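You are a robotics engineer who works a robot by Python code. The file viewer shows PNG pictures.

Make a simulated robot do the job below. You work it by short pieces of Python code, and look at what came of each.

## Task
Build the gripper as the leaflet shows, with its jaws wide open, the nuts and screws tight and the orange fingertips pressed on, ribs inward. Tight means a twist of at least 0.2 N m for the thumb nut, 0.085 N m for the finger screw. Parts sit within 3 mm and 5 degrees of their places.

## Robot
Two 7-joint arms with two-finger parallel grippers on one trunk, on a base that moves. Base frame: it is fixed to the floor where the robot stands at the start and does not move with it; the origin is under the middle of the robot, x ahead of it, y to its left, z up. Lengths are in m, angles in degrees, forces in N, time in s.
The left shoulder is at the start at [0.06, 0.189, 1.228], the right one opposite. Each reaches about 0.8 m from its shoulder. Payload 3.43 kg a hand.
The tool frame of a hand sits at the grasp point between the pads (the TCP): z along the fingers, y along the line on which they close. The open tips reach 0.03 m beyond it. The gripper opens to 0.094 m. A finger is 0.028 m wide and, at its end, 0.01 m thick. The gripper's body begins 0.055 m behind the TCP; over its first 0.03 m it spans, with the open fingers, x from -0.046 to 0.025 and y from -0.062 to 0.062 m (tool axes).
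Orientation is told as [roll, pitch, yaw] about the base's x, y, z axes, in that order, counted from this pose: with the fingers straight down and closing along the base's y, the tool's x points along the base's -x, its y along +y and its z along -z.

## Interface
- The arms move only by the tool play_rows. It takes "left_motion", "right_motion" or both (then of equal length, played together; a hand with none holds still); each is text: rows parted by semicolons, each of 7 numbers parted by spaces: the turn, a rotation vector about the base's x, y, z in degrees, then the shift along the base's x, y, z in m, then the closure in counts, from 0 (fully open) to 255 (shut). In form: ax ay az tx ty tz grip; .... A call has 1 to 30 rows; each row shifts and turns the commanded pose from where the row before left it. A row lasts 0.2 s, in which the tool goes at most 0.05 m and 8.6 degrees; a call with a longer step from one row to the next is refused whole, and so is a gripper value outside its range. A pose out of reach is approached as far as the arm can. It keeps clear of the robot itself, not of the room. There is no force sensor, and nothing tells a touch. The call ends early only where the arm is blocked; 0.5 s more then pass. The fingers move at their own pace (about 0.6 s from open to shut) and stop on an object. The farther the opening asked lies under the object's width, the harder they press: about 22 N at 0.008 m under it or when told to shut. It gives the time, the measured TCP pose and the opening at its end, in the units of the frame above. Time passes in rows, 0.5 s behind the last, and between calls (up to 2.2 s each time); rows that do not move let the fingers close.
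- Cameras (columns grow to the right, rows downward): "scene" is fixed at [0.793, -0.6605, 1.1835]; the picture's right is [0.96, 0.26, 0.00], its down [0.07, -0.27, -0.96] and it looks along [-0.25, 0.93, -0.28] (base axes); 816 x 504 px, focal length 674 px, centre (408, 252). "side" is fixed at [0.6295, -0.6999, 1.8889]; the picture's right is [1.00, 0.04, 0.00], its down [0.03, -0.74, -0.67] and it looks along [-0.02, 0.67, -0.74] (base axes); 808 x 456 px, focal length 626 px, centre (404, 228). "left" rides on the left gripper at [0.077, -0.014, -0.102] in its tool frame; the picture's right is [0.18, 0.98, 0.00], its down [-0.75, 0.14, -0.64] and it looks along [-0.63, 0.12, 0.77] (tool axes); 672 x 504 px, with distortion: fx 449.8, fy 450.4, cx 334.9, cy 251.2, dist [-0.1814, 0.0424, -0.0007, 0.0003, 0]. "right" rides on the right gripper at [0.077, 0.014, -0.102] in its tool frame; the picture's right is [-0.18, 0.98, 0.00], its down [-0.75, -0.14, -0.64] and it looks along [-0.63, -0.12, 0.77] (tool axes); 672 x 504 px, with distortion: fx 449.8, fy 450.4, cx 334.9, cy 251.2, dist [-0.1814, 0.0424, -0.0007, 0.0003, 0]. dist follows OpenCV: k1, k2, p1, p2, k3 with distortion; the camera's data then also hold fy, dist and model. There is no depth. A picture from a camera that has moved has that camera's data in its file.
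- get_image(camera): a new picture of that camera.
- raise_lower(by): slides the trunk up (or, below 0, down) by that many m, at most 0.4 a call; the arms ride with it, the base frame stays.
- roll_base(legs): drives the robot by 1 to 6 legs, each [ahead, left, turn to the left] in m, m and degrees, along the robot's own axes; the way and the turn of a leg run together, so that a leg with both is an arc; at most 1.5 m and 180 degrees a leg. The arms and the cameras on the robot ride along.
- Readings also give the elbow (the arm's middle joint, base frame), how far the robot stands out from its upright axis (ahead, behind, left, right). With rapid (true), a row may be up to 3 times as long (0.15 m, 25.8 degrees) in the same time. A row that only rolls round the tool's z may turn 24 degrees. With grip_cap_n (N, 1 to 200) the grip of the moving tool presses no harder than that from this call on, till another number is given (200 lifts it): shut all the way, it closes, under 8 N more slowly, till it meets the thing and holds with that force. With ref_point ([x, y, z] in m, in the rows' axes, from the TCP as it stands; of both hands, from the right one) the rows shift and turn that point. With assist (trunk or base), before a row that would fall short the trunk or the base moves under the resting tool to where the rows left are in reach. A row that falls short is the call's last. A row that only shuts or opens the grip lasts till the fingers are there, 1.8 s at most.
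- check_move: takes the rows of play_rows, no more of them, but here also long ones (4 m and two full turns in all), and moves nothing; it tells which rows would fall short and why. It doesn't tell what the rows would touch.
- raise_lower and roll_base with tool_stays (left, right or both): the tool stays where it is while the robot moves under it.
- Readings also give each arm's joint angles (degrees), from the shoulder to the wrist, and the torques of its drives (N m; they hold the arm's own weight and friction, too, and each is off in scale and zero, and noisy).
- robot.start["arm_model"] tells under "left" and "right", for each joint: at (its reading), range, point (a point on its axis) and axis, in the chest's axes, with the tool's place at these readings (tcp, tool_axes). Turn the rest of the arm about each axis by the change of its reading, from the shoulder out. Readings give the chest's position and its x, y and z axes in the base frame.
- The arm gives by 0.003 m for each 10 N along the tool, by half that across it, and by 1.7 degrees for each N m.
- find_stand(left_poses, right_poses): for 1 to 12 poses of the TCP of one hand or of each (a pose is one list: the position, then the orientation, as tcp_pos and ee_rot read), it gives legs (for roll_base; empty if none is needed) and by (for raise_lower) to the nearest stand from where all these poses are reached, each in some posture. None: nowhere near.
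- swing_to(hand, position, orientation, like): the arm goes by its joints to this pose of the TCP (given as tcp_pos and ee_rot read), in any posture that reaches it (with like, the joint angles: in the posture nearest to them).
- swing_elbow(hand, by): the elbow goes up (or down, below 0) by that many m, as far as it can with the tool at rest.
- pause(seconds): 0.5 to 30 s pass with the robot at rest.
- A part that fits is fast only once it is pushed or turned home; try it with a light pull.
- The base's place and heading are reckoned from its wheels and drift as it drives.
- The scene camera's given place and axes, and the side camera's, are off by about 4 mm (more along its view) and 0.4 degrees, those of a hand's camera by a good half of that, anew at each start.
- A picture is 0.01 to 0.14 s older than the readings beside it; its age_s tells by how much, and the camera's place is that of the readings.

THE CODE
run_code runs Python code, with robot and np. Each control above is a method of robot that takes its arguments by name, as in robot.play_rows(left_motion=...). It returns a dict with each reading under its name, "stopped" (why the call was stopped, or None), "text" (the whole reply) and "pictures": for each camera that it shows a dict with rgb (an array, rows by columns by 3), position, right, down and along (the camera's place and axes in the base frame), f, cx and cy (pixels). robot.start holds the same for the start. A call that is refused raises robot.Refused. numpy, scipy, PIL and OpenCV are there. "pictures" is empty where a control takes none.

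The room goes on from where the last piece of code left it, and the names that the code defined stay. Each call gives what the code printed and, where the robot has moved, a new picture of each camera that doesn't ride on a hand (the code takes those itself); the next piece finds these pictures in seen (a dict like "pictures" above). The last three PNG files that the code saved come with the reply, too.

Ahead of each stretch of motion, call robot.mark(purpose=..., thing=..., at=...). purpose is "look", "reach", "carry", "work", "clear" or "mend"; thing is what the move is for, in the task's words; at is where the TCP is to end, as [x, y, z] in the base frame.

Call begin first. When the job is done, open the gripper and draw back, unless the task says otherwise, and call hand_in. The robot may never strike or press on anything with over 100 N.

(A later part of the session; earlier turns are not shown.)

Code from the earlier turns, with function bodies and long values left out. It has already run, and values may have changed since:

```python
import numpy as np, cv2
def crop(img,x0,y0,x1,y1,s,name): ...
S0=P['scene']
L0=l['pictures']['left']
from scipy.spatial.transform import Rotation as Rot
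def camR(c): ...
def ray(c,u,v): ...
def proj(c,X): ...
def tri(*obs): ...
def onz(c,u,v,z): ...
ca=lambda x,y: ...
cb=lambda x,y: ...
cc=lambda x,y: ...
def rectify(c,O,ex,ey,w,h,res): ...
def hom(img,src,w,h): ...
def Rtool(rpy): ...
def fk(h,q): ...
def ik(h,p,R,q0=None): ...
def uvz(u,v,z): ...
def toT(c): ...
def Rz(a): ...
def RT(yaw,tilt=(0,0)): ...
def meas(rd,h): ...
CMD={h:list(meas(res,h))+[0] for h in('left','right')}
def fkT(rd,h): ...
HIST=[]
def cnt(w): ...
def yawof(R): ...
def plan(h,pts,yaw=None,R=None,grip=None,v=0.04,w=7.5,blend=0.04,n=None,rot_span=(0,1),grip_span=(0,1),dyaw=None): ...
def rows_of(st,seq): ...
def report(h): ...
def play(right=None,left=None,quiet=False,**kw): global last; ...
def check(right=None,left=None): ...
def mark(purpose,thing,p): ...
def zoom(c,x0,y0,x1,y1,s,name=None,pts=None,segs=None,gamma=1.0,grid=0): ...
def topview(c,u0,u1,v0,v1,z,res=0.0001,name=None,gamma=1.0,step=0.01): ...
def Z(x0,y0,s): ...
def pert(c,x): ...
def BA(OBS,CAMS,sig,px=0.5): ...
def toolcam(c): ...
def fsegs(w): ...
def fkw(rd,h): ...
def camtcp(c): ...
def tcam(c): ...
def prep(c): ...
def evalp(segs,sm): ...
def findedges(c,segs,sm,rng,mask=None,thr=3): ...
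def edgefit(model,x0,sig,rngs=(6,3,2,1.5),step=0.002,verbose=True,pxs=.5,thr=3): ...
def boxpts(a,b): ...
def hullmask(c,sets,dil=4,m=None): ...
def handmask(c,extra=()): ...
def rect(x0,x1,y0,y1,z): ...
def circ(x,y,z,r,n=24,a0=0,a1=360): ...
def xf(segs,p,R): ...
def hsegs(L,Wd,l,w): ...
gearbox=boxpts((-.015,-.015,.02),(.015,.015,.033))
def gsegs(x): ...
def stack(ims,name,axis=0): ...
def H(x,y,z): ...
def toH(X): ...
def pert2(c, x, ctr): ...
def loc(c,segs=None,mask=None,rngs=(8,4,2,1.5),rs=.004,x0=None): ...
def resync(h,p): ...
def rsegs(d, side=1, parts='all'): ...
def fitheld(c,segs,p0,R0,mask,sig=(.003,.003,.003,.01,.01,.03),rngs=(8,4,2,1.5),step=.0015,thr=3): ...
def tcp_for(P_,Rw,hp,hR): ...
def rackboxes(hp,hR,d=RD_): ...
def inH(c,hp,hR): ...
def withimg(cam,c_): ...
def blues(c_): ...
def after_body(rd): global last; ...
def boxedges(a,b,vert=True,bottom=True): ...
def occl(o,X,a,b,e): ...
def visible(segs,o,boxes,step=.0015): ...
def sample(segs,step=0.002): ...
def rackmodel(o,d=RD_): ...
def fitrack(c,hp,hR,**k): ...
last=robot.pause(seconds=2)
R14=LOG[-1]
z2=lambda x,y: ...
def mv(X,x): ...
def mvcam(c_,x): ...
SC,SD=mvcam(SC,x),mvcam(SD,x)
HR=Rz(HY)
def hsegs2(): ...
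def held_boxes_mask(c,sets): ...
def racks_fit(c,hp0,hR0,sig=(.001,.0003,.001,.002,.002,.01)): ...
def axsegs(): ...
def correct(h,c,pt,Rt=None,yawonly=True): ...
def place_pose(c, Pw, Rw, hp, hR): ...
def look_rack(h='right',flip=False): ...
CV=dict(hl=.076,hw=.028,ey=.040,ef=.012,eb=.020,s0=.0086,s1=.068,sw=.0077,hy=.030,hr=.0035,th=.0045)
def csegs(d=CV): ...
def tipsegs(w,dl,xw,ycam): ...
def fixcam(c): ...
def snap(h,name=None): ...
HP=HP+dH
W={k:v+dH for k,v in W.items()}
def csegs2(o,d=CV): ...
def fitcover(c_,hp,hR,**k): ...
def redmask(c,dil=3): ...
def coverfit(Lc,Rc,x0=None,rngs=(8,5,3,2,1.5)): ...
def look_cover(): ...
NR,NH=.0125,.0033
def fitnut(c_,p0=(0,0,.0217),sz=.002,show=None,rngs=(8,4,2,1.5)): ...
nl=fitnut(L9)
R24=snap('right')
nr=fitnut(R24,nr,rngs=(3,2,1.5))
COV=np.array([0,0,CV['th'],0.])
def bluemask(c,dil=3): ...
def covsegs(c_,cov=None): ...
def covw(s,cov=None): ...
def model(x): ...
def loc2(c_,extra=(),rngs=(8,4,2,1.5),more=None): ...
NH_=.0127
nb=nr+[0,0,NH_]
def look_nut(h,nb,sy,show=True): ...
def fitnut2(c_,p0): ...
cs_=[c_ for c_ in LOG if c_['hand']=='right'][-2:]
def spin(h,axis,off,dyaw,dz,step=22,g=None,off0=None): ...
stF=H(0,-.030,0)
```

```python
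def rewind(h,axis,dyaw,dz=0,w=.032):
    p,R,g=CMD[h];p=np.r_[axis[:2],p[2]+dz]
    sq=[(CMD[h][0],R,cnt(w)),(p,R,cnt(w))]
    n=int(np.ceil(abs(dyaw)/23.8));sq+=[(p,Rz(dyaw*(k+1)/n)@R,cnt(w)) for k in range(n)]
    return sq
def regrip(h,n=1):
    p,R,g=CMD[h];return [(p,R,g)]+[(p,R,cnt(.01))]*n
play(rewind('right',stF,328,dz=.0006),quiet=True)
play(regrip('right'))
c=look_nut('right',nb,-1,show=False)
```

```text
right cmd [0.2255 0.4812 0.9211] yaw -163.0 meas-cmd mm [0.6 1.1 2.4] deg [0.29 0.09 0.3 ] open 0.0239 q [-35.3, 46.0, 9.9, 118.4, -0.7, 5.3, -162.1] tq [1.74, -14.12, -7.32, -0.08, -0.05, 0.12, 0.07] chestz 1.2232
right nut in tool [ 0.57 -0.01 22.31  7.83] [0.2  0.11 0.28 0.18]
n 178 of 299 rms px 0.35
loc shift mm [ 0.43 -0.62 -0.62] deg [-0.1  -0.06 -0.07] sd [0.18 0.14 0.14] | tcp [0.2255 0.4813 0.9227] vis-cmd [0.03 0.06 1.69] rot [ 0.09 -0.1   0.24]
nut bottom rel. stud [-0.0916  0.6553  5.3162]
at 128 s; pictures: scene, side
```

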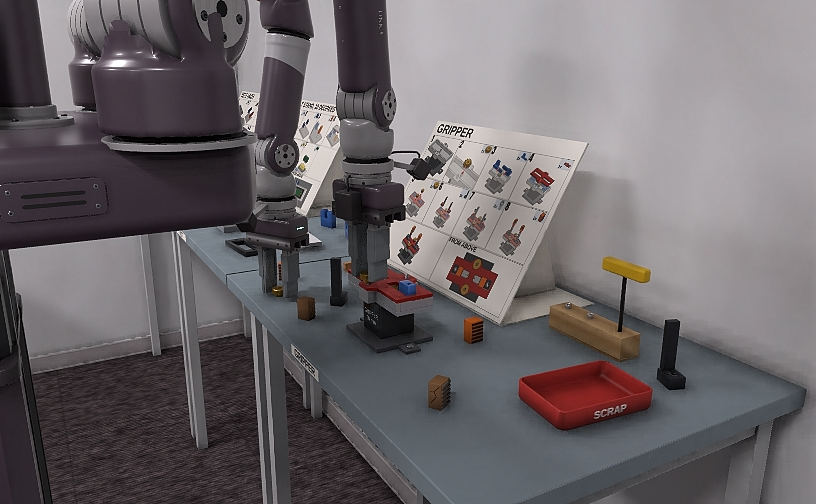

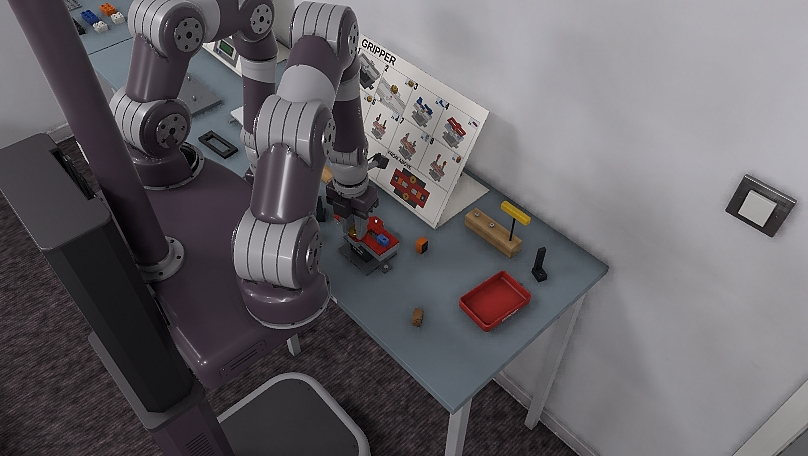

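```python
def nut_height(h,sy,z0=.0225):
    c_=snap(h);n=fitnut(c_,[0,0,z0],sz=.0015,rngs=(6,3,1.5));c=loc2(c_,[gearbox])
    o=toH(c['position']);X=toH(c['vp']+c['vR']@n);d=X-o;a=np.array([0,sy*.030]);t=(a-o[:2])@d[:2]/(d[:2]@d[:2]);Y=o+t*d
    nt=c['vR'].T@(H(*Y)-c['vp'])
    print('gap under nut %.2f'%((Y[2]-NH_-CV['th'])*1e3),'lateral',np.round((Y[:2]-a)*1e3,2),'nut in tool',np.round(nt*1e3,2));return c
c=nut_height('right',-1)
play(spin('right',stF,(0,0),-328,-.0018,step=23),rapid=True)
c=nut_height('right',-1)
```

```text
right nut in tool [ 0.42 -0.06 22.62  7.87] [0.43 0.13 0.69 0.19]
n 178 of 299 rms px 0.35
loc shift mm [ 0.43 -0.62 -0.62] deg [-0.1  -0.06 -0.07] sd [0.18 0.14 0.14] | tcp [0.2255 0.4813 0.9227] vis-cmd [0.03 0.07 1.69] rot [ 0.08 -0.1   0.24]
gap under nut 4.20 lateral [-0.05 -0.01] nut in tool [-0.07 -0.15 23.42]
right cmd [0.2255 0.4812 0.9193] yaw -131.0 meas-cmd mm [-0.2  0.2  2.1] deg [ 0.06  0.22 -0.2 ] open 0.0239 q [-35.0, 47.0, 10.8, 117.2, 3.0, 4.8, 162.5] tq [1.52, -12.81, -6.93, -0.17, -0.14, -0.04, 0.1] chestz 1.2304
right nut in tool [-0.06 -0.11 23.21  7.84] [0.44 0.13 0.68 0.19]
n 128 of 299 rms px 0.25
loc shift mm [-1.09 -1.2   0.83] deg [ 0.05 -0.05  0.06] sd [0.17 0.15 0.19] | tcp [0.2257 0.4813 0.9216] vis-cmd [0.25 0.1  2.33] rot [ 0.05  0.23 -0.21]
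gap under nut 3.38 lateral [0.07 0.06] nut in tool [ 0.02 -0.1  23.09]
at 131 s; pictures: scene, side
```

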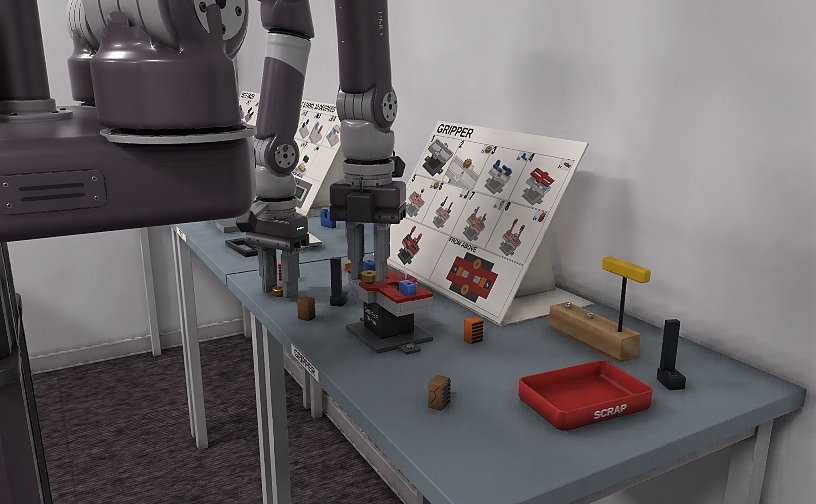

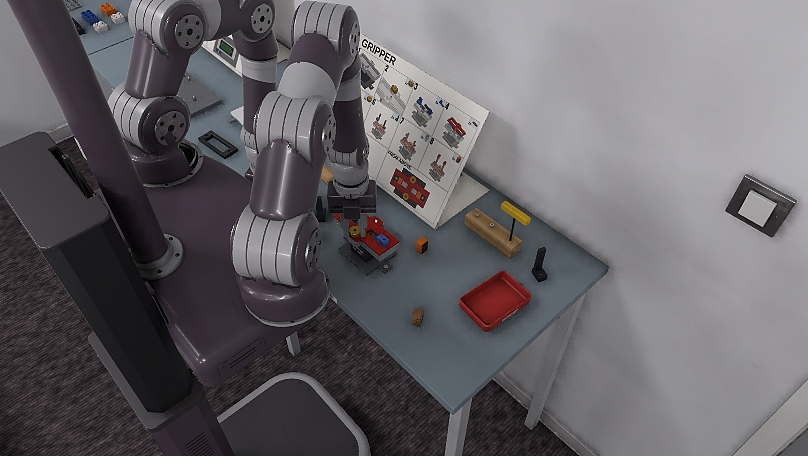

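```python
def stroke(h,axis,sy,back,fwd,dz0=0,pitch=.001):
    play(**{h:rewind(h,axis,back,dz=dz0)+[]},quiet=True)
    play(**{h:regrip(h)},quiet=True)
    play(**{h:spin(h,axis,(0,0),-fwd,-pitch*fwd/360,step=23)},rapid=True)
    return nut_height(h,sy)
c=stroke('right',stF,-1,322,316,dz0=.0003)
if abs(last['right_joint torques'][6])<.2: c=stroke('right',stF,-1,316,316)
```

```text
right cmd [0.2255 0.4812 0.9187] yaw -125.0 meas-cmd mm [-1.5  0.7  1.4] deg [-0.08  0.06 -0.2 ] open 0.0239 q [-35.2, 47.0, 14.0, 114.5, 0.2, 4.4, 159.4] tq [1.78, -13.35, -7.15, 0.53, -0.08, 0.26, 0.12] chestz 1.2375
right nut in tool [-0.17 -0.12 22.19  7.87] [0.44 0.14 0.67 0.19]
n 122 of 299 rms px 0.25
loc shift mm [-0.03 -0.41  0.94] deg [ 0.05  0.01 -0.03] sd [0.19 0.15 0.24] | tcp [0.2256 0.4813 0.9195] vis-cmd [0.1  0.13 0.83] rot [-0.05 -0.06 -0.22]
gap under nut 2.50 lateral [0.06 0.06] nut in tool [ 0.02 -0.09 21.88]
right cmd [0.2255 0.4812 0.9178] yaw -125.0 meas-cmd mm [ 0.  -0.2  0.4] deg [-0.22  0.03  0.1 ] open 0.0238 q [-35.1, 49.2, 8.0, 118.2, 2.2, 4.7, 157.0] tq [1.02, -15.04, -8.51, -1.58, -0.12, -0.21, 0.1] chestz 1.229
right nut in tool [ 0.01 -0.15 21.51  7.9 ] [0.44 0.14 0.67 0.19]
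n 124 of 299 rms px 0.25
loc shift mm [-1.64  0.35  1.38] deg [ 0.08 -0.05 -0.02] sd [0.22 0.14 0.26] | tcp [0.2257 0.4813 0.9179] vis-cmd [0.27 0.08 0.13] rot [-0.3  -0.02  0.12]
gap under nut 1.66 lateral [0.02 0.02] nut in tool [ 0.24 -0.11 21.14]
at 148 s; pictures: scene, side
```

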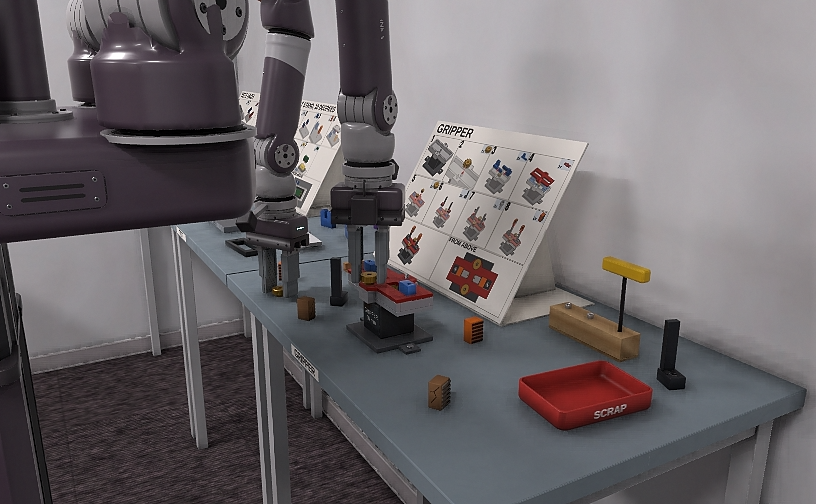

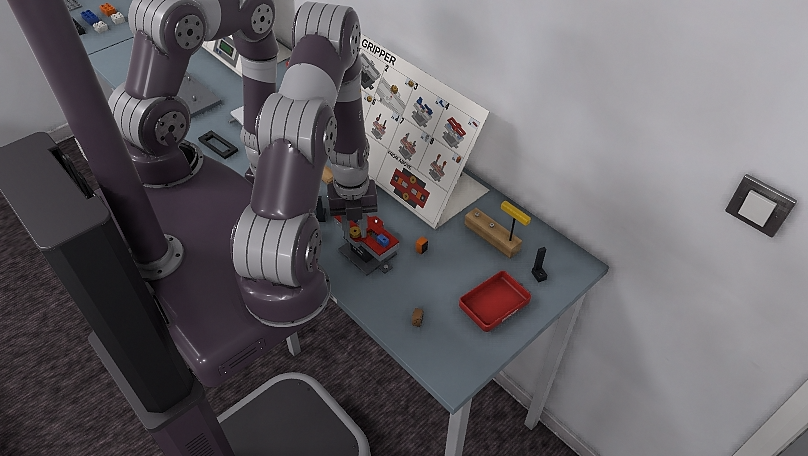

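```python
T0={'right':.09,'left':0.0}
def twist(h): return (last[h+'_joint torques'][6]-T0[h])*(1 if h=='right' else -1)
def turn_until(h,axis,pieces,lim=.09,pitch=.001,off=(0,0),step=23):
    for a in pieces:
        play(**{h:spin(h,axis,off,-a,-pitch*a/360,step=step)},rapid=True,quiet=True)
        p,R=meas(last,h);print('yaw %.0f twist %.2f lag %.2f open %.4f'%(yawof(CMD[h][1]),twist(h),np.degrees(Rot.from_matrix(R@CMD[h][1].T).as_rotvec()[2]),last[h+'_opening']),last[h+'_joint torques'])
        if twist(h)>lim: return True
    return False
play(rewind('right',stF,316,dz=.0005),quiet=True);play(regrip('right'),quiet=True)
hit=turn_until('right',stF,[160,78,78])
c=nut_height('right',-1)
```

```text
yaw 31 twist 0.09 lag -0.20 open 0.0244 [1.04, -17.92, -9.58, -1.43, -0.13, -0.21, 0.18]
yaw -47 twist 0.13 lag 0.10 open 0.0244 [0.7, -15.28, -8.26, -1.13, -0.01, -0.19, 0.22]
right nut in tool [ 2.03 -0.1  20.78  7.93] [0.43 0.13 0.69 0.19]
n 110 of 299 rms px 0.25
loc shift mm [ 0.   -0.72  0.71] deg [ 0.15  0.01 -0.03] sd [0.2  0.17 0.42] | tcp [0.2268 0.4823 0.918 ] vis-cmd [1.29 1.07 0.32] rot [-0.17  0.02  0.09]
gap under nut 1.48 lateral [ 0.17 -0.26] nut in tool [ 1.68 -0.16 21.36]
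at 156 s; pictures: scene, side
```

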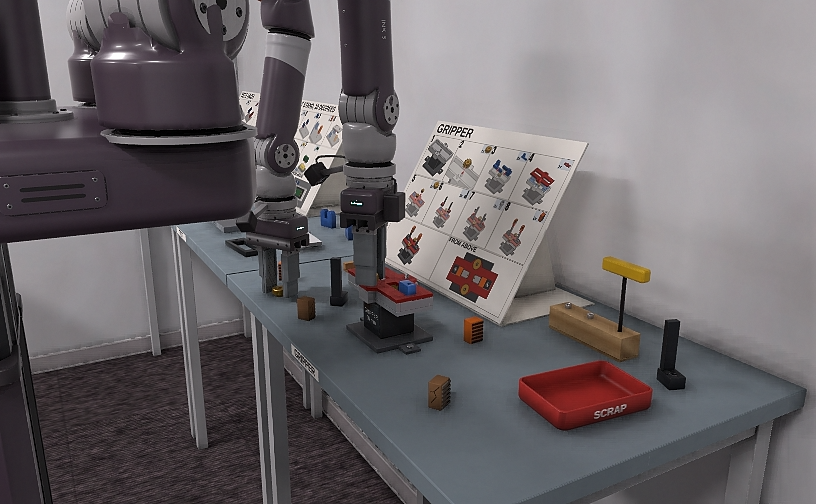

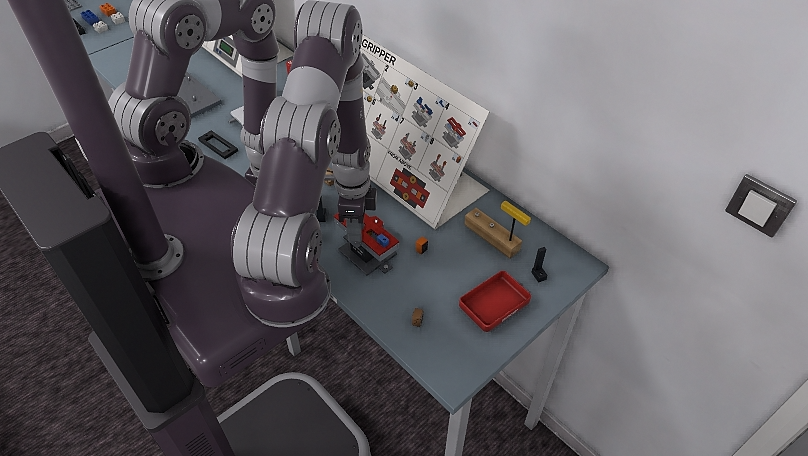

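```python
p,R,g=CMD['right']
play([(p,R,255),(p,R,255)],grip_cap_n=200)
for a in(10,10,10,10):
    p,R,g=CMD['right'];play([(p,Rz(-a/2)@R,g),(p,Rz(-a)@R,g)],quiet=True)
    R=meas(last,'right')[1];print('twist %.2f lag %.2f open %.4f'%(twist('right'),np.degrees(Rot.from_matrix(R@CMD['right'][1].T).as_rotvec()[2]),last['right_opening']),last['right_joint torques'])
    if twist('right')>.3: break
c=nut_height('right',-1)
zoom(c,230,90,440,270,4,'a.png')
```

```text
right cmd [0.2255 0.4812 0.9176] yaw -47.0 meas-cmd mm [1.1 2.6 0.2] deg [-0.35  0.08  0.1 ] open 0.0238 q [-34.8, 54.9, -2.7, 123.9, 3.3, 4.1, 77.6] tq [0.79, -15.22, -8.22, -1.63, -0.12, -0.19, 0.15] chestz 1.2305
twist 0.34 lag 0.00 open 0.0241 [0.65, -16.06, -8.06, -1.71, -0.21, -0.28, 0.43]
right nut in tool [ 2.01 -0.01 20.95  7.93] [0.42 0.12 0.66 0.19]
n 106 of 299 rms px 0.29
loc shift mm [-0.16 -1.58  1.87] deg [ 0.03 -0.03 -0.01] sd [0.2  0.14 0.37] | tcp [0.2268 0.482  0.9178] vis-cmd [1.36 0.83 0.14] rot [0.09 0.07 0.04]
gap under nut 1.04 lateral [ 0.03 -0.08] nut in tool [ 1.61 -0.09 21.61]
at 157 s; pictures: scene, side, a.png
```

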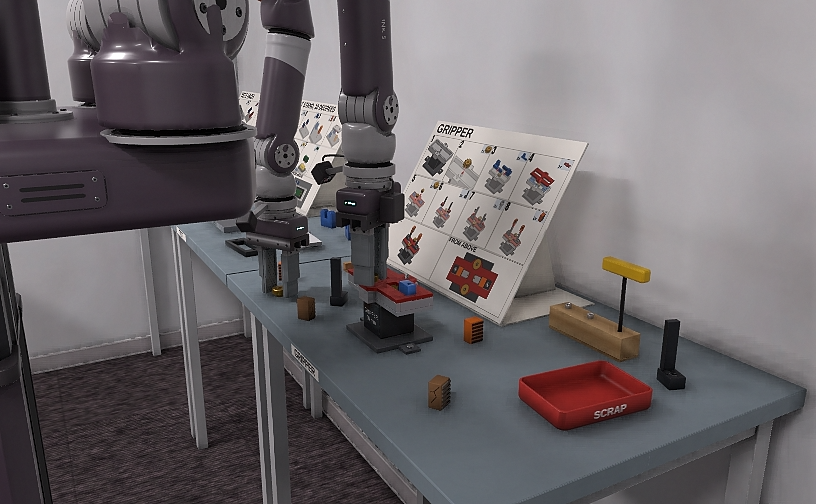

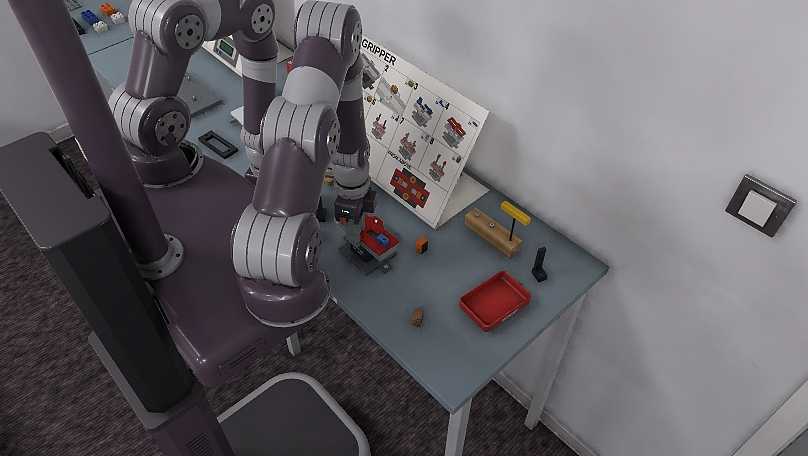

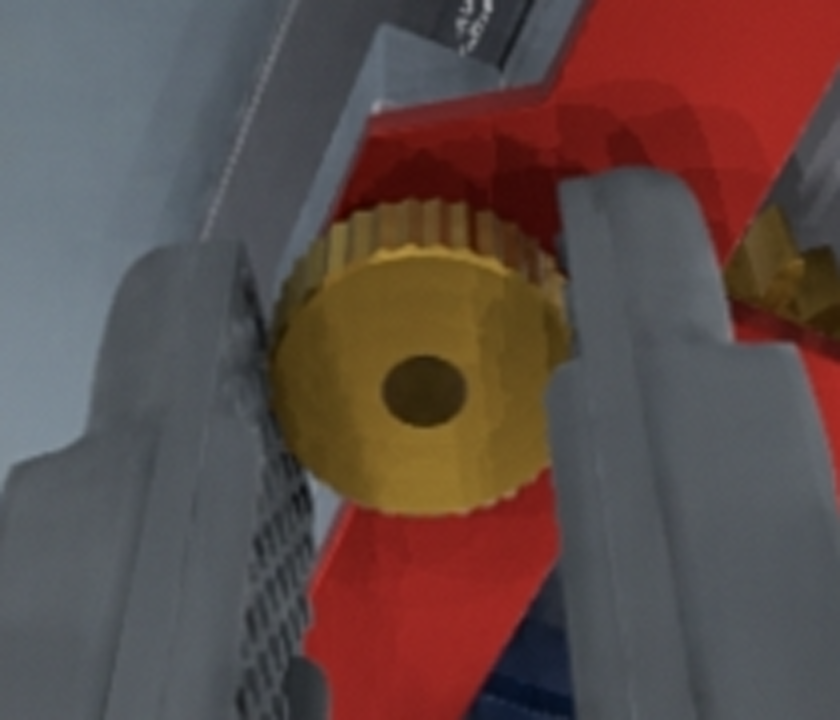

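```python
s_=snap('scene');d_=snap('side');SCi=withimg(SC,s_);SDi=withimg(SD,d_)
for z in(.814,.818): print(onz(R14,*z2(1221,812),z),onz(R24,87/2,18/2,z))
print(W['fingR'],W['fingL'])
L0t=toT(L0)
stack([topview(R14,.49,.56,.71,.78,.816,.00015,gamma=.5),topview(SDi,.49,.56,.71,.78,.816,.00015,gamma=.5),topview(L0t,.05,.12,.47,.54,.816,.00015,gamma=.5)],'a.png',1)
stack([zoom(SCi,645,310,700,400,8,gamma=.5),zoom(withimg(SC,S0),318,250,362,315,11,gamma=.5),zoom(L0t,110,75,200,160,7,gamma=.5)],'b.png',1)
```

```text
[0.536 0.743 0.814] [0.0655 0.5057 0.814 ]
[0.5315 0.7401 0.818 ] [0.068  0.5065 0.818 ]
[0.5169 0.7475 0.8801] [0.0775 0.4943 0.8804]
at 157 s; pictures: a.png, b.png
```

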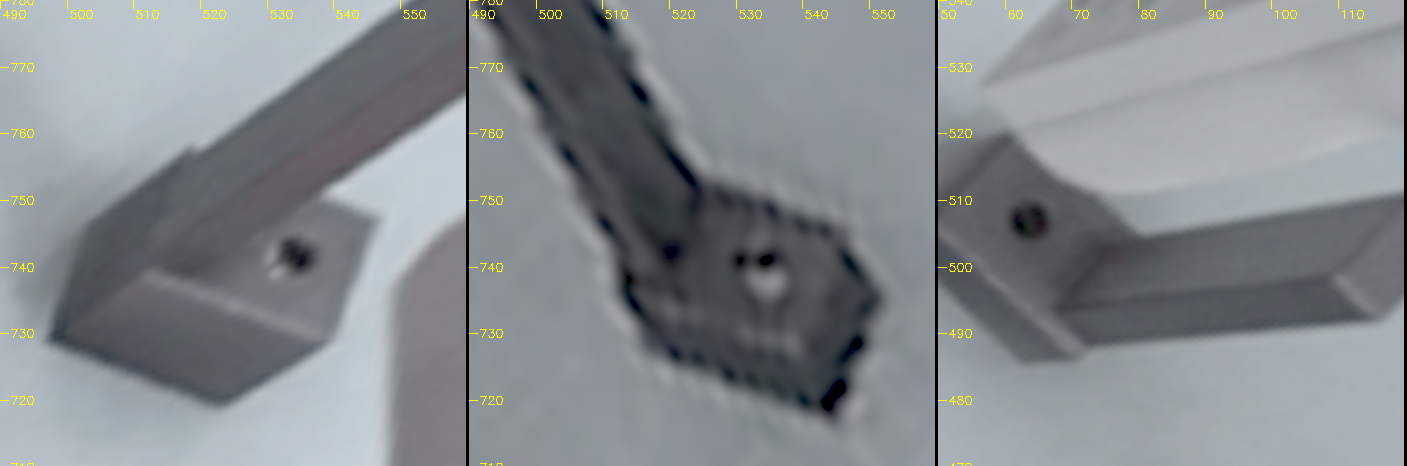

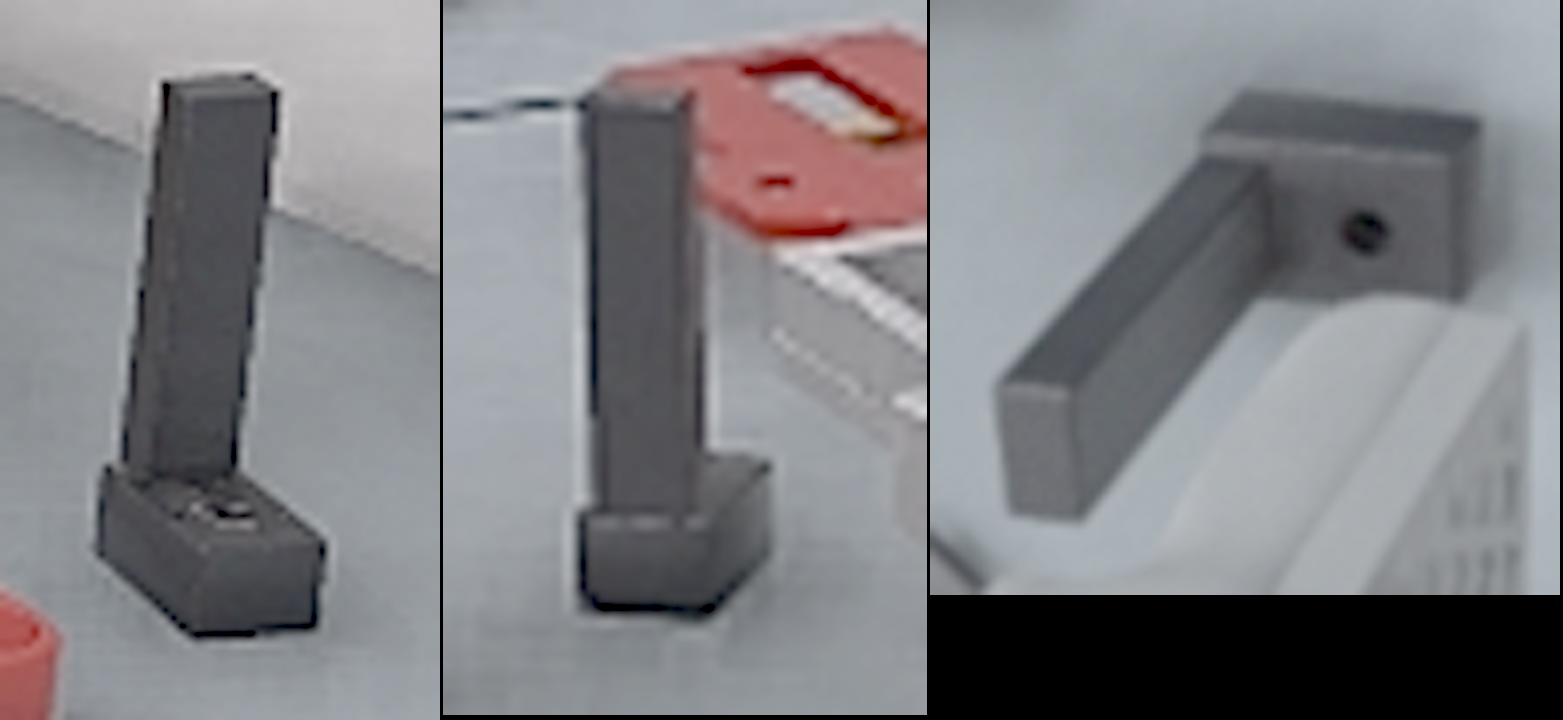

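```python
c_=snap('left');nl=fitnut(c_,nl)
p,R,g=CMD['right'];pl,Rl,gl_=CMD['left'];pl=pl+Rl@np.array([nl[0],nl[1],nl[2]-.022])
mark('clear','thumb nut',p+[0,0,.06])
play(right=[(p,R,cnt(.034)),(p,R,cnt(.034))],quiet=True)
mark('reach','second thumb nut',pl)
play(right=plan('right',[p+[0,0,.07],[.50,.70,.995],[.517,.7475,.935]],yaw=-20,grip=.03,blend=.04,rot_span=(.2,1),grip_span=(.3,1),n=15),left=[(pl,Rl,cnt(.036))]*10+[(pl,Rl,cnt(.03))]+[(pl,Rl,cnt(.01))]*4,grip_cap_n=12)
c_=snap('left');nl=fitnut(c_,nl*[1,0,1])
assert last['left_opening']>.022
stB=H(0,.030,0)
mark('carry','second thumb nut',stB+[0,0,.045])
play(left=plan('left',[[pl[0],pl[1],.965],[stB[0],stB[1],.965],stB+[0,0,.077]],dyaw=98,R=RT(128),blend=.04,rot_span=(.2,.95),v=.03))
L10=snap('left');nl=fitnut(L10,nl,rngs=(3,2,1.5))
c=loc2(L10,[gearbox]);print('nut in H',toH(c['vp']+c['vR']@nl)*1e3)
q=proj(c,H(0,.03,.008))[0].astype(int)
stack([zoom(c,100,0,572,300,2,segs=c['segs']),zoom(c,q[0]-20,q[1]-20,q[0]+20,q[1]+20,12,segs=xf([circ(0,.030,.0108,.00195,24),circ(0,.030,.0044,.003,24)],HP,HR))],'a.png',1)
```

```text
left nut in tool [-0.24  0.39 21.52  7.88] [0.45 0.13 0.68 0.19]
right cmd [0.517  0.7475 0.935 ] yaw -20.0 meas-cmd mm [ 1.6  1.9 -1.3] deg [-0.19  0.07 -0.3 ] open 0.0303 q [10.4, 81.1, -14.3, 62.2, 0.0, 51.1, 9.1] tq [0.23, -22.96, -12.58, -4.66, -0.07, -0.06, 0.13] chestz 1.2299
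left cmd [-0.0132  0.4287  0.837 ] yaw 30.0 meas-cmd mm [ 1.8  0.9 -2.3] deg [ 0.11 -0.4   0.1 ] open 0.0238 q [13.3, 33.1, 62.3, 97.0, -1.4, -12.5, 18.9] tq [0.41, -8.14, -4.68, 1.2, 0.02, 0.23, 0.01] chestz 1.2299
left nut in tool [-0.54 -0.24 21.99  7.86] [0.47 0.13 0.75 0.19]
left cmd [0.2256 0.5412 0.955 ] yaw 128.0 meas-cmd mm [ 1.9 -0.1 -2. ] deg [-0. -0. -0.] open 0.0238 q [-29.8, 29.7, 38.2, 88.8, 0.1, 23.2, 158.5] tq [0.32, -11.84, -8.96, -2.29, 0.01, 0.12, 0.01] chestz 1.2292
left nut in tool [-1.18 -0.14 22.95  7.84] [0.46 0.12 0.71 0.19]
n 123 of 299 rms px 0.20
loc shift mm [1.72 1.73 0.92] deg [-0.05 -0.12 -0.22] sd [0.3  0.28 0.57] | tcp [0.2285 0.5426 0.9551] vis-cmd [2.97 1.42 0.07] rot [-0.18 -0.09 -0.26]
nut in H [ 1.9842 30.7394 54.1218]
at 168 s; pictures: scene, side, a.png
```

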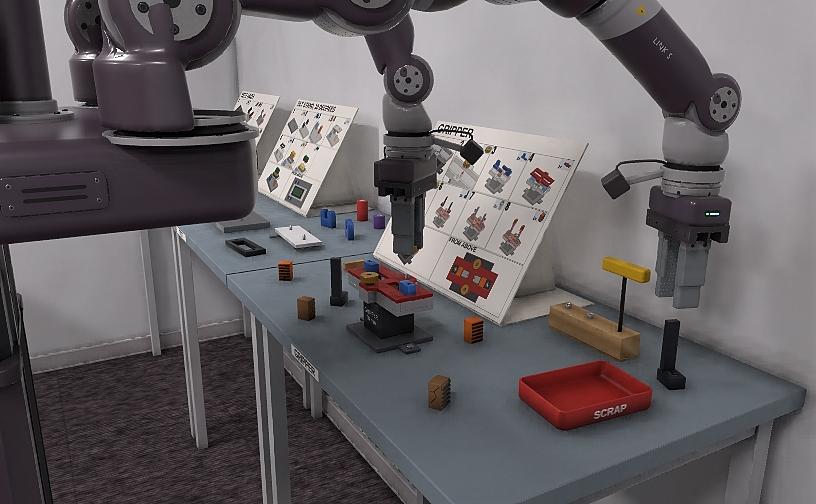

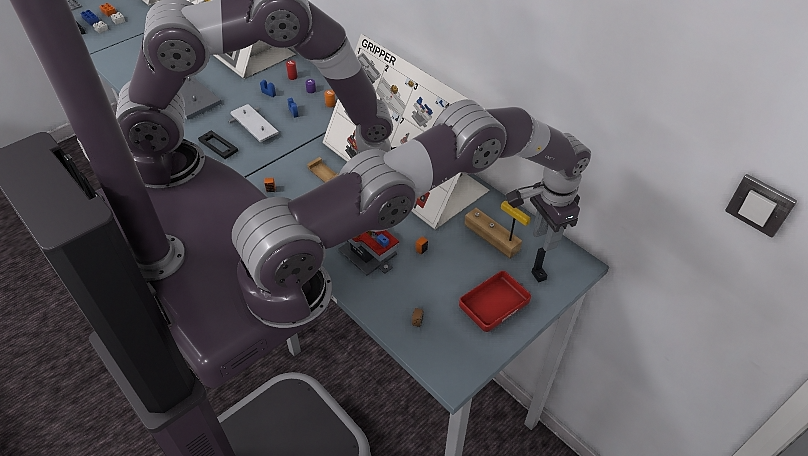

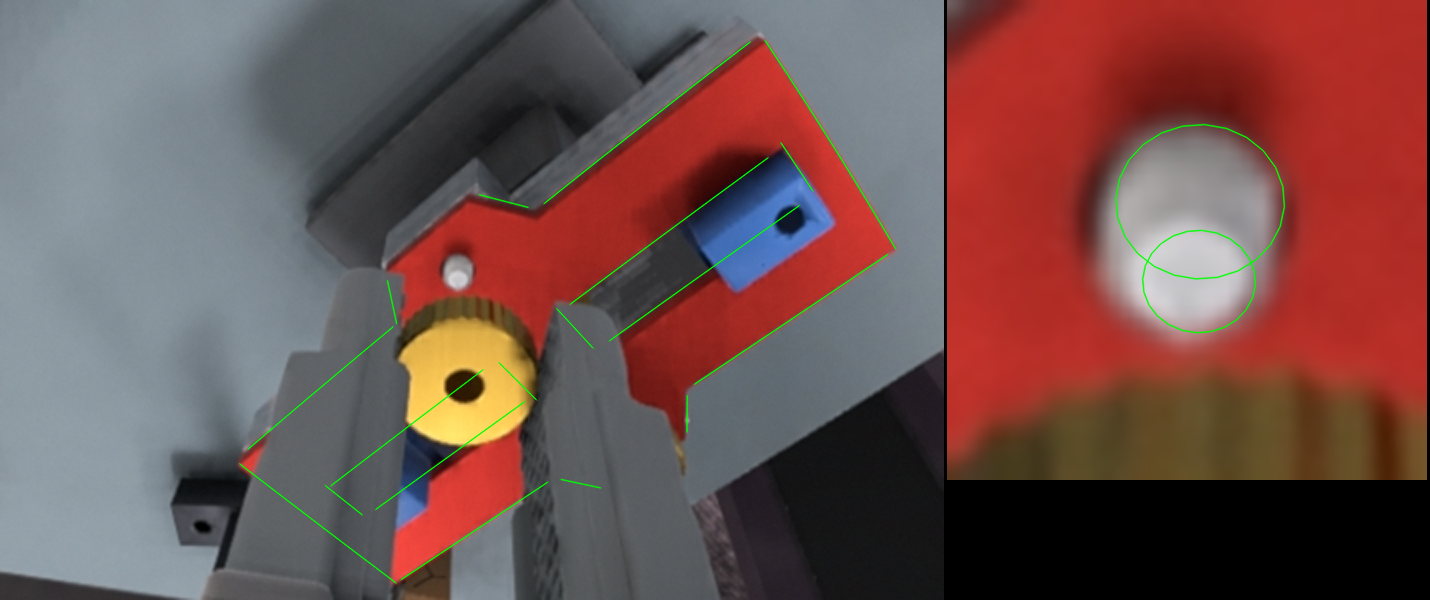

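```python
COV[:2]=[-.00036,-.00055];NH_=.0139
c=loc2(L10,[gearbox]);nl=fitnut(L10,[-.0008,0,.0223],sz=.0003,rngs=(3,2,1.5));nbl=nl+[0,0,NH_]
resync('left',c['vp'])
p1=H(0,.030,.0108+.001)-c['vR']@nbl
play(left=plan('left',[p1+[0,0,.01],p1],v=.018,blend=.008))
c=look_nut('left',nbl,1,show=False)
```

```text
n 124 of 300 rms px 0.20
loc shift mm [1.84 1.38 0.92] deg [-0.05 -0.12 -0.22] sd [0.3  0.28 0.57] | tcp [0.2286 0.5423 0.9551] vis-cmd [3.08 1.08 0.07] rot [-0.19 -0.09 -0.26]
left nut in tool [-0.83 -0.19 22.39  7.79] [0.2  0.1  0.28 0.17]
left cmd [0.2263 0.5417 0.9261] yaw 128.0 meas-cmd mm [-1.2 -1.8 -1.9] deg [-0.06  0.08 -0.  ] open 0.0239 q [-29.5, 33.9, 39.6, 86.6, 0.1, 19.7, 158.2] tq [0.57, -12.4, -8.53, -1.83, 0.14, 0.09, -0.04] chestz 1.2292
left nut in tool [ 0.14 -0.23 22.39  7.86] [0.2  0.11 0.28 0.18]
n 131 of 300 rms px 0.25
loc shift mm [4.01 0.42 0.51] deg [-0.05 -0.06 -0.23] sd [0.21 0.21 0.49] | tcp [0.2256 0.5411 0.925 ] vis-cmd [-0.65 -0.57 -1.13] rot [-0.13  0.03 -0.25]
nut bottom rel. stud [0.0124 0.0975 6.2764]
at 169 s; pictures: scene, side
```

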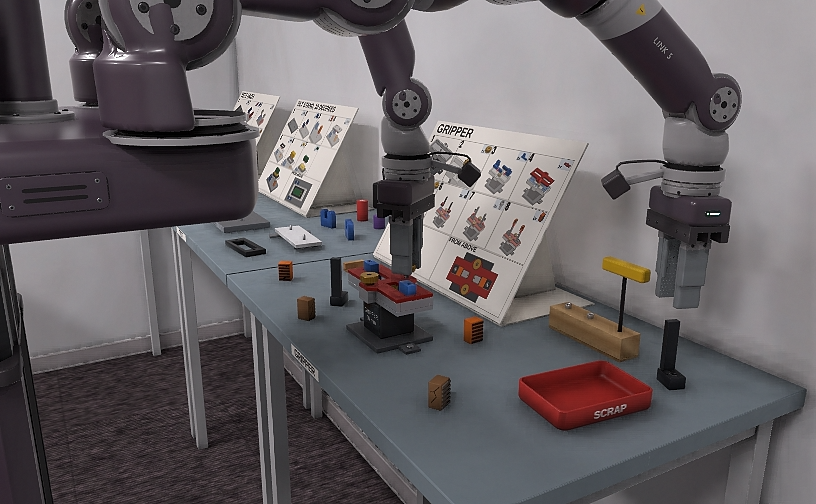

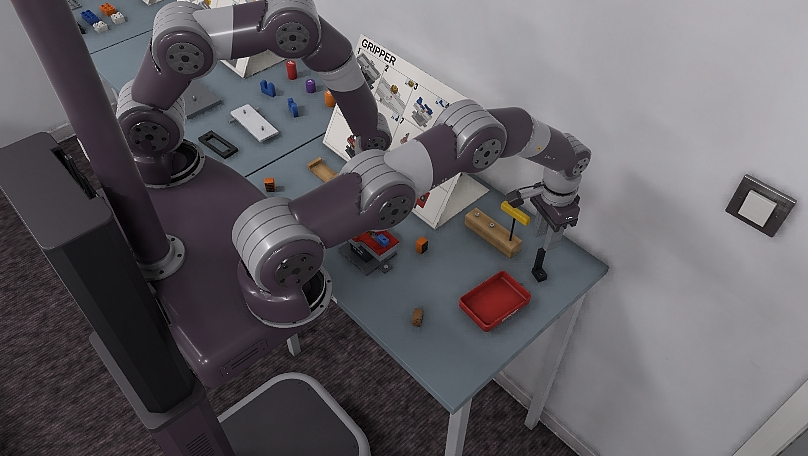

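```python
resync('left',c['vp']);p,R,g=CMD['left']
mark('work','second thumb nut',H(0,.030,.040))
play(left=[(p+np.array([0,0,-.0032])*t,R,g) for t in(.4,.8,1)])
c=nut_height('left',1)
play(left=spin('left',stB,(.0001,-.0001),-318,-.0007,step=22),rapid=True)
c=nut_height('left',1)
```

```text
left cmd [0.2256 0.5411 0.9218] yaw 128.0 meas-cmd mm [-0.8 -0.2  1. ] deg [-0. -0. -0.] open 0.0238 q [-29.4, 34.2, 39.6, 86.5, 0.4, 19.6, 157.8] tq [0.96, -11.06, -6.93, -0.64, -0.2, 0.33, -0.01] chestz 1.2293
left nut in tool [ 0.3  -0.18 22.58  7.87] [0.44 0.13 0.68 0.19]
n 128 of 300 rms px 0.25
loc shift mm [3.38 0.95 1.39] deg [-0.11 -0.05 -0.19] sd [0.21 0.21 0.49] | tcp [0.2257 0.5413 0.9237] vis-cmd [0.03 0.16 1.91] rot [-0.24 -0.1  -0.21]
gap under nut 4.16 lateral [-0.01  0.01] nut in tool [-0.09 -0.11 23.2 ]
left cmd [0.2257 0.5411 0.9211] yaw 170.0 meas-cmd mm [-1.1  0.5  0.6] deg [ 0.03  0.2  -0.1 ] open 0.0238 q [-29.6, 34.4, 39.3, 86.7, -0.2, 19.4, -159.6] tq [-0.3, -11.9, -7.55, -0.98, 0.1, 0.4, -0.02] chestz 1.2291
left nut in tool [ 0.44 -0.27 21.92  7.89] [0.43 0.13 0.68 0.19]
n 121 of 300 rms px 0.26
loc shift mm [ 2.76  1.52 -0.2 ] deg [-0.15 -0.02 -0.07] sd [0.27 0.15 0.16] | tcp [0.2257 0.5412 0.922 ] vis-cmd [0.08 0.13 0.95] rot [-0.18  0.03 -0.34]
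gap under nut 3.11 lateral [-0.04  0.  ] nut in tool [ 0.02 -0.2  22.6 ]
at 173 s; pictures: scene, side
```

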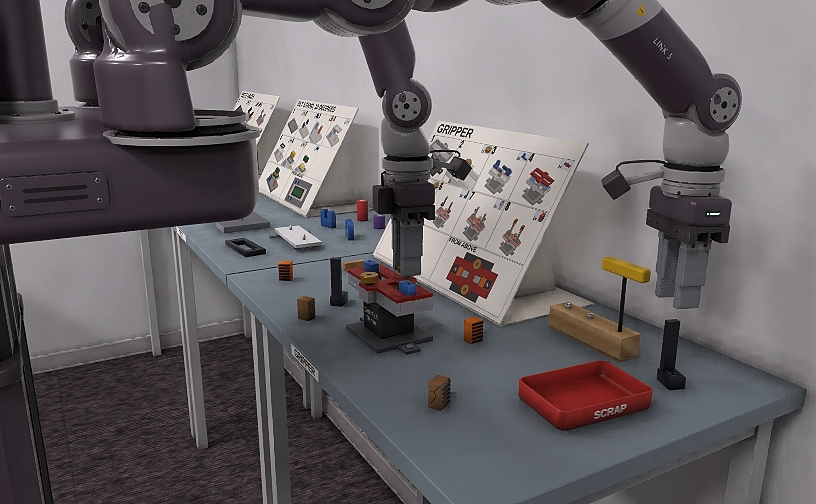

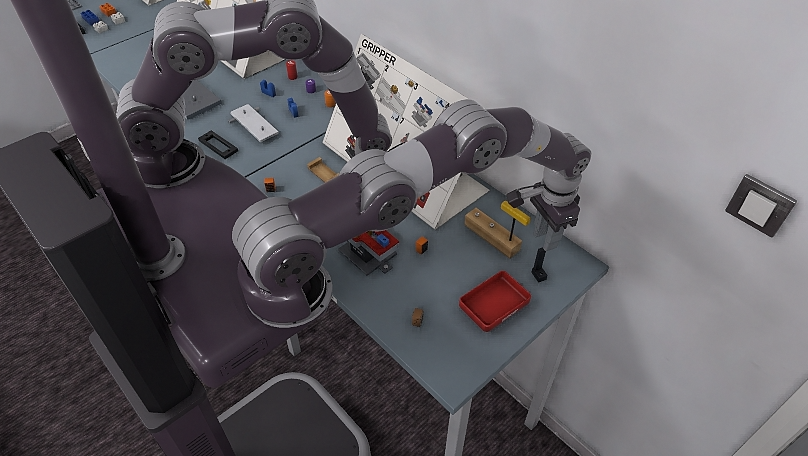

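```python
c=stroke('left',stB,1,318,318,dz0=.0005)
c=stroke('left',stB,1,318,318)
play(left=rewind('left',stB,318),quiet=True);play(left=regrip('left'),quiet=True)
hit=turn_until('left',stB,[240,78],lim=.08)
c=nut_height('left',1)
```

```text
left cmd [0.2256 0.5412 0.9207] yaw 170.0 meas-cmd mm [-1.7  0.4  0.2] deg [-0.02 -0.1  -0.2 ] open 0.0244 q [-29.5, 34.4, 39.6, 86.6, 0.4, 19.2, -160.3] tq [0.98, -11.35, -7.74, -1.31, -0.27, 0.22, -0.03] chestz 1.2296
left nut in tool [ 1.04 -0.23 22.19  7.88] [0.43 0.13 0.68 0.19]
n 126 of 300 rms px 0.24
loc shift mm [3.31 0.09 0.17] deg [-0.19 -0.08 -0.24] sd [0.27 0.14 0.15] | tcp [0.2254 0.5406 0.9214] vis-cmd [-0.19 -0.61  0.74] rot [-0.15 -0.25 -0.31]
gap under nut 2.29 lateral [-0.14 -0.  ] nut in tool [ 0.66 -0.16 22.82]
left cmd [0.2256 0.5412 0.9198] yaw 170.0 meas-cmd mm [-0.7 -1.3  0.9] deg [-0.33 -0.14 -0.3 ] open 0.0237 q [-29.3, 35.0, 38.9, 86.7, 0.8, 19.5, -161.0] tq [2.0, -11.42, -8.36, -2.19, -0.3, -0.18, -0.04] chestz 1.228
left nut in tool [ 1.3  -0.16 22.62  7.86] [0.43 0.13 0.69 0.19]
n 121 of 300 rms px 0.21
loc shift mm [ 2.31  1.5  -0.24] deg [-0.16 -0.04 -0.14] sd [0.27 0.14 0.15] | tcp [0.2255 0.5406 0.9209] vis-cmd [-0.11 -0.66  1.08] rot [-0.55 -0.13 -0.36]
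gap under nut 1.26 lateral [0.01 0.  ] nut in tool [ 0.88 -0.09 23.3 ]
yaw -112 twist 0.05 lag -0.20 open 0.0244 [0.87, -10.25, -6.14, -0.24, 0.04, 0.4, -0.05]
yaw 170 twist 0.02 lag -0.30 open 0.0244 [-0.43, -10.71, -6.73, -0.42, 0.21, 0.53, -0.02]
left nut in tool [ 0.11 -0.21 22.08  7.88] [0.46 0.14 0.72 0.19]
n 117 of 300 rms px 0.23
loc shift mm [ 3.    0.34 -0.06] deg [-0.16 -0.07 -0.09] sd [0.25 0.14 0.15] | tcp [0.2257 0.5413 0.9191] vis-cmd [0.16 0.09 0.2 ] rot [-0.15 -0.08 -0.36]
gap under nut 0.42 lateral [-0.  0.] nut in tool [-0.07 -0.18 22.38]
at 199 s; pictures: scene, side
```

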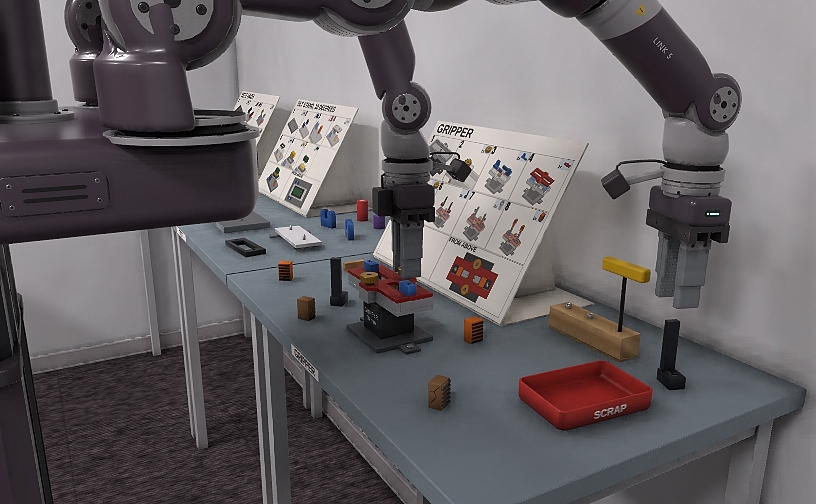

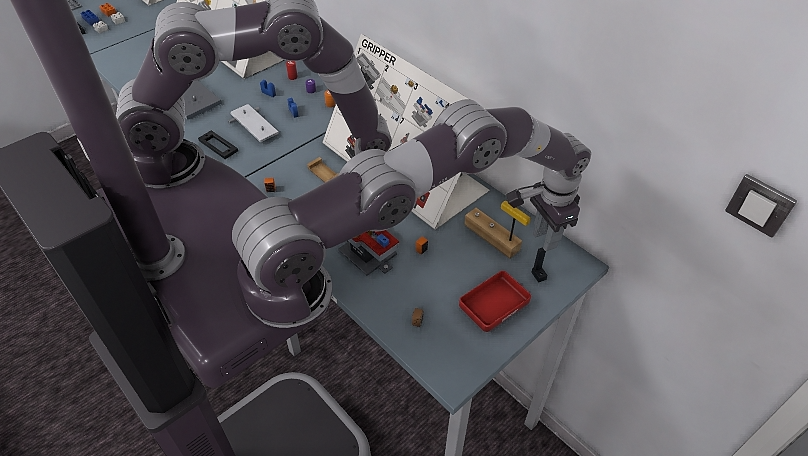

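```python
play(left=rewind('left',stB,290),quiet=True);play(left=regrip('left'),quiet=True)
hit=turn_until('left',stB,[110,35,35,35,35],lim=.075)
if hit:
    p,R,g=CMD['left'];play(left=[(p,R,255),(p,R,255)],grip_cap_n=200,quiet=True)
    for a in(8,6,6,6,6):
        p,R,g=CMD['left'];play(left=[(p,Rz(-a/2)@R,g),(p,Rz(-a)@R,g)],quiet=True)
        print('twist %.2f open %.4f'%(twist('left'),last['left_opening']),last['left_joint torques'])
        if twist('left')>.3: break
c=nut_height('left',1)
```

```text
yaw -10 twist 0.06 lag -0.30 open 0.0239 [0.86, -10.71, -6.56, -0.28, -0.11, 0.64, -0.06]
yaw -45 twist -0.02 lag -0.40 open 0.0237 [-0.47, -10.37, -6.48, -0.18, 0.01, 0.61, 0.02]
yaw -80 twist 0.14 lag -0.40 open 0.0237 [-1.11, -11.12, -7.04, -0.15, 0.26, 0.75, -0.14]
twist 0.16 open 0.0233 [-0.75, -10.39, -6.62, -0.27, -0.03, 0.62, -0.16]
twist 0.13 open 0.0233 [-0.41, -10.75, -6.25, -0.12, -0.08, 0.45, -0.13]
twist 0.20 open 0.0233 [-0.54, -10.52, -6.53, -0.22, 0.01, 0.78, -0.2]
twist 0.23 open 0.0233 [-1.76, -10.78, -7.02, -0.39, 0.09, 0.84, -0.23]
twist 0.24 open 0.0233 [-1.57, -10.34, -6.35, -0.09, 0.21, 0.71, -0.24]
left nut in tool [-1.06 -0.21 22.    7.89] [0.49 0.14 0.76 0.19]
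n 95 of 300 rms px 0.23
loc shift mm [0.66 1.96 2.22] deg [ 0.05 -0.01 -0.27] sd [0.28 0.15 0.4 ] | tcp [0.2237 0.5419 0.9207] vis-cmd [-1.92  0.66  2.28] rot [ 0.55  0.13 -0.24]
gap under nut 0.64 lateral [0.01 0.06] nut in tool [-2.15 -0.02 23.73]
at 212 s; pictures: scene, side
```

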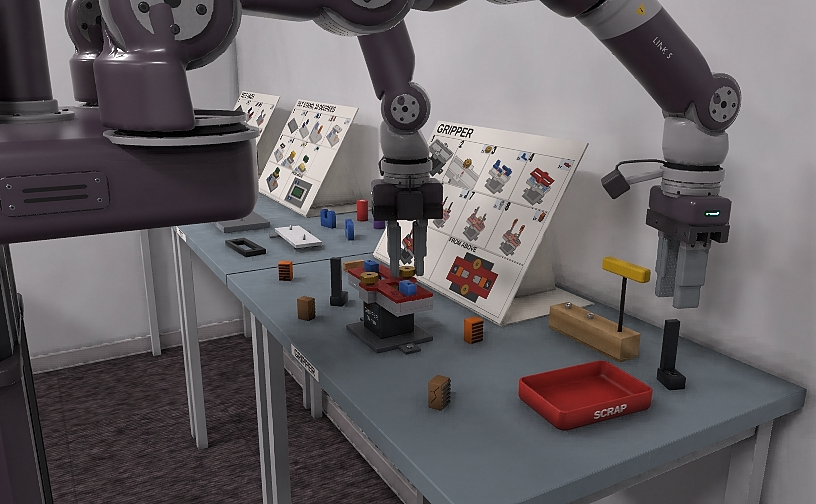

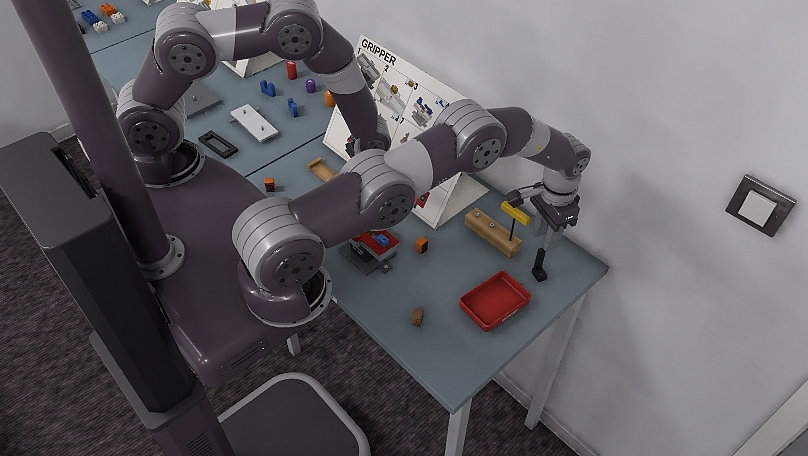

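```python
for a in(18,10,10):
    p,R,g=CMD['left'];play(left=[(p,Rz(-a/2)@R,g),(p,Rz(-a)@R,g)],quiet=True)
    print('twist %.2f open %.4f'%(twist('left'),last['left_opening']),last['left_joint torques'])
    if twist('left')>.32: break
print([rd['right_joint torques'][6] for rd,_ in HIST[-25:]])
print(np.mean([rd['left_joint torques'][6] for rd,_ in HIST[:45]]),np.std([rd['left_joint torques'][6] for rd,_ in HIST[:25]]),yawof(CMD['left'][1]))
```

```text
twist 0.26 open 0.0235 [-1.56, -10.52, -6.14, 0.12, 0.04, 0.62, -0.26]
twist 0.26 open 0.0235 [-0.77, -10.38, -6.48, -0.46, -0.01, 0.69, -0.26]
twist 0.26 open 0.0235 [-0.5, -10.82, -7.16, -0.5, -0.25, 0.72, -0.26]
[0.08, 0.08, 0.1, 0.08, 0.1, 0.08, 0.08, 0.09, 0.1, 0.11, 0.1, 0.1, 0.09, 0.11, 0.1, 0.09, 0.1, 0.1, 0.09, 0.1, 0.08, 0.09, 0.1, 0.1, 0.08]
-0.01311111111111111 0.022499777776680375 -149.99999999999994
at 214 s; pictures: scene, side
```

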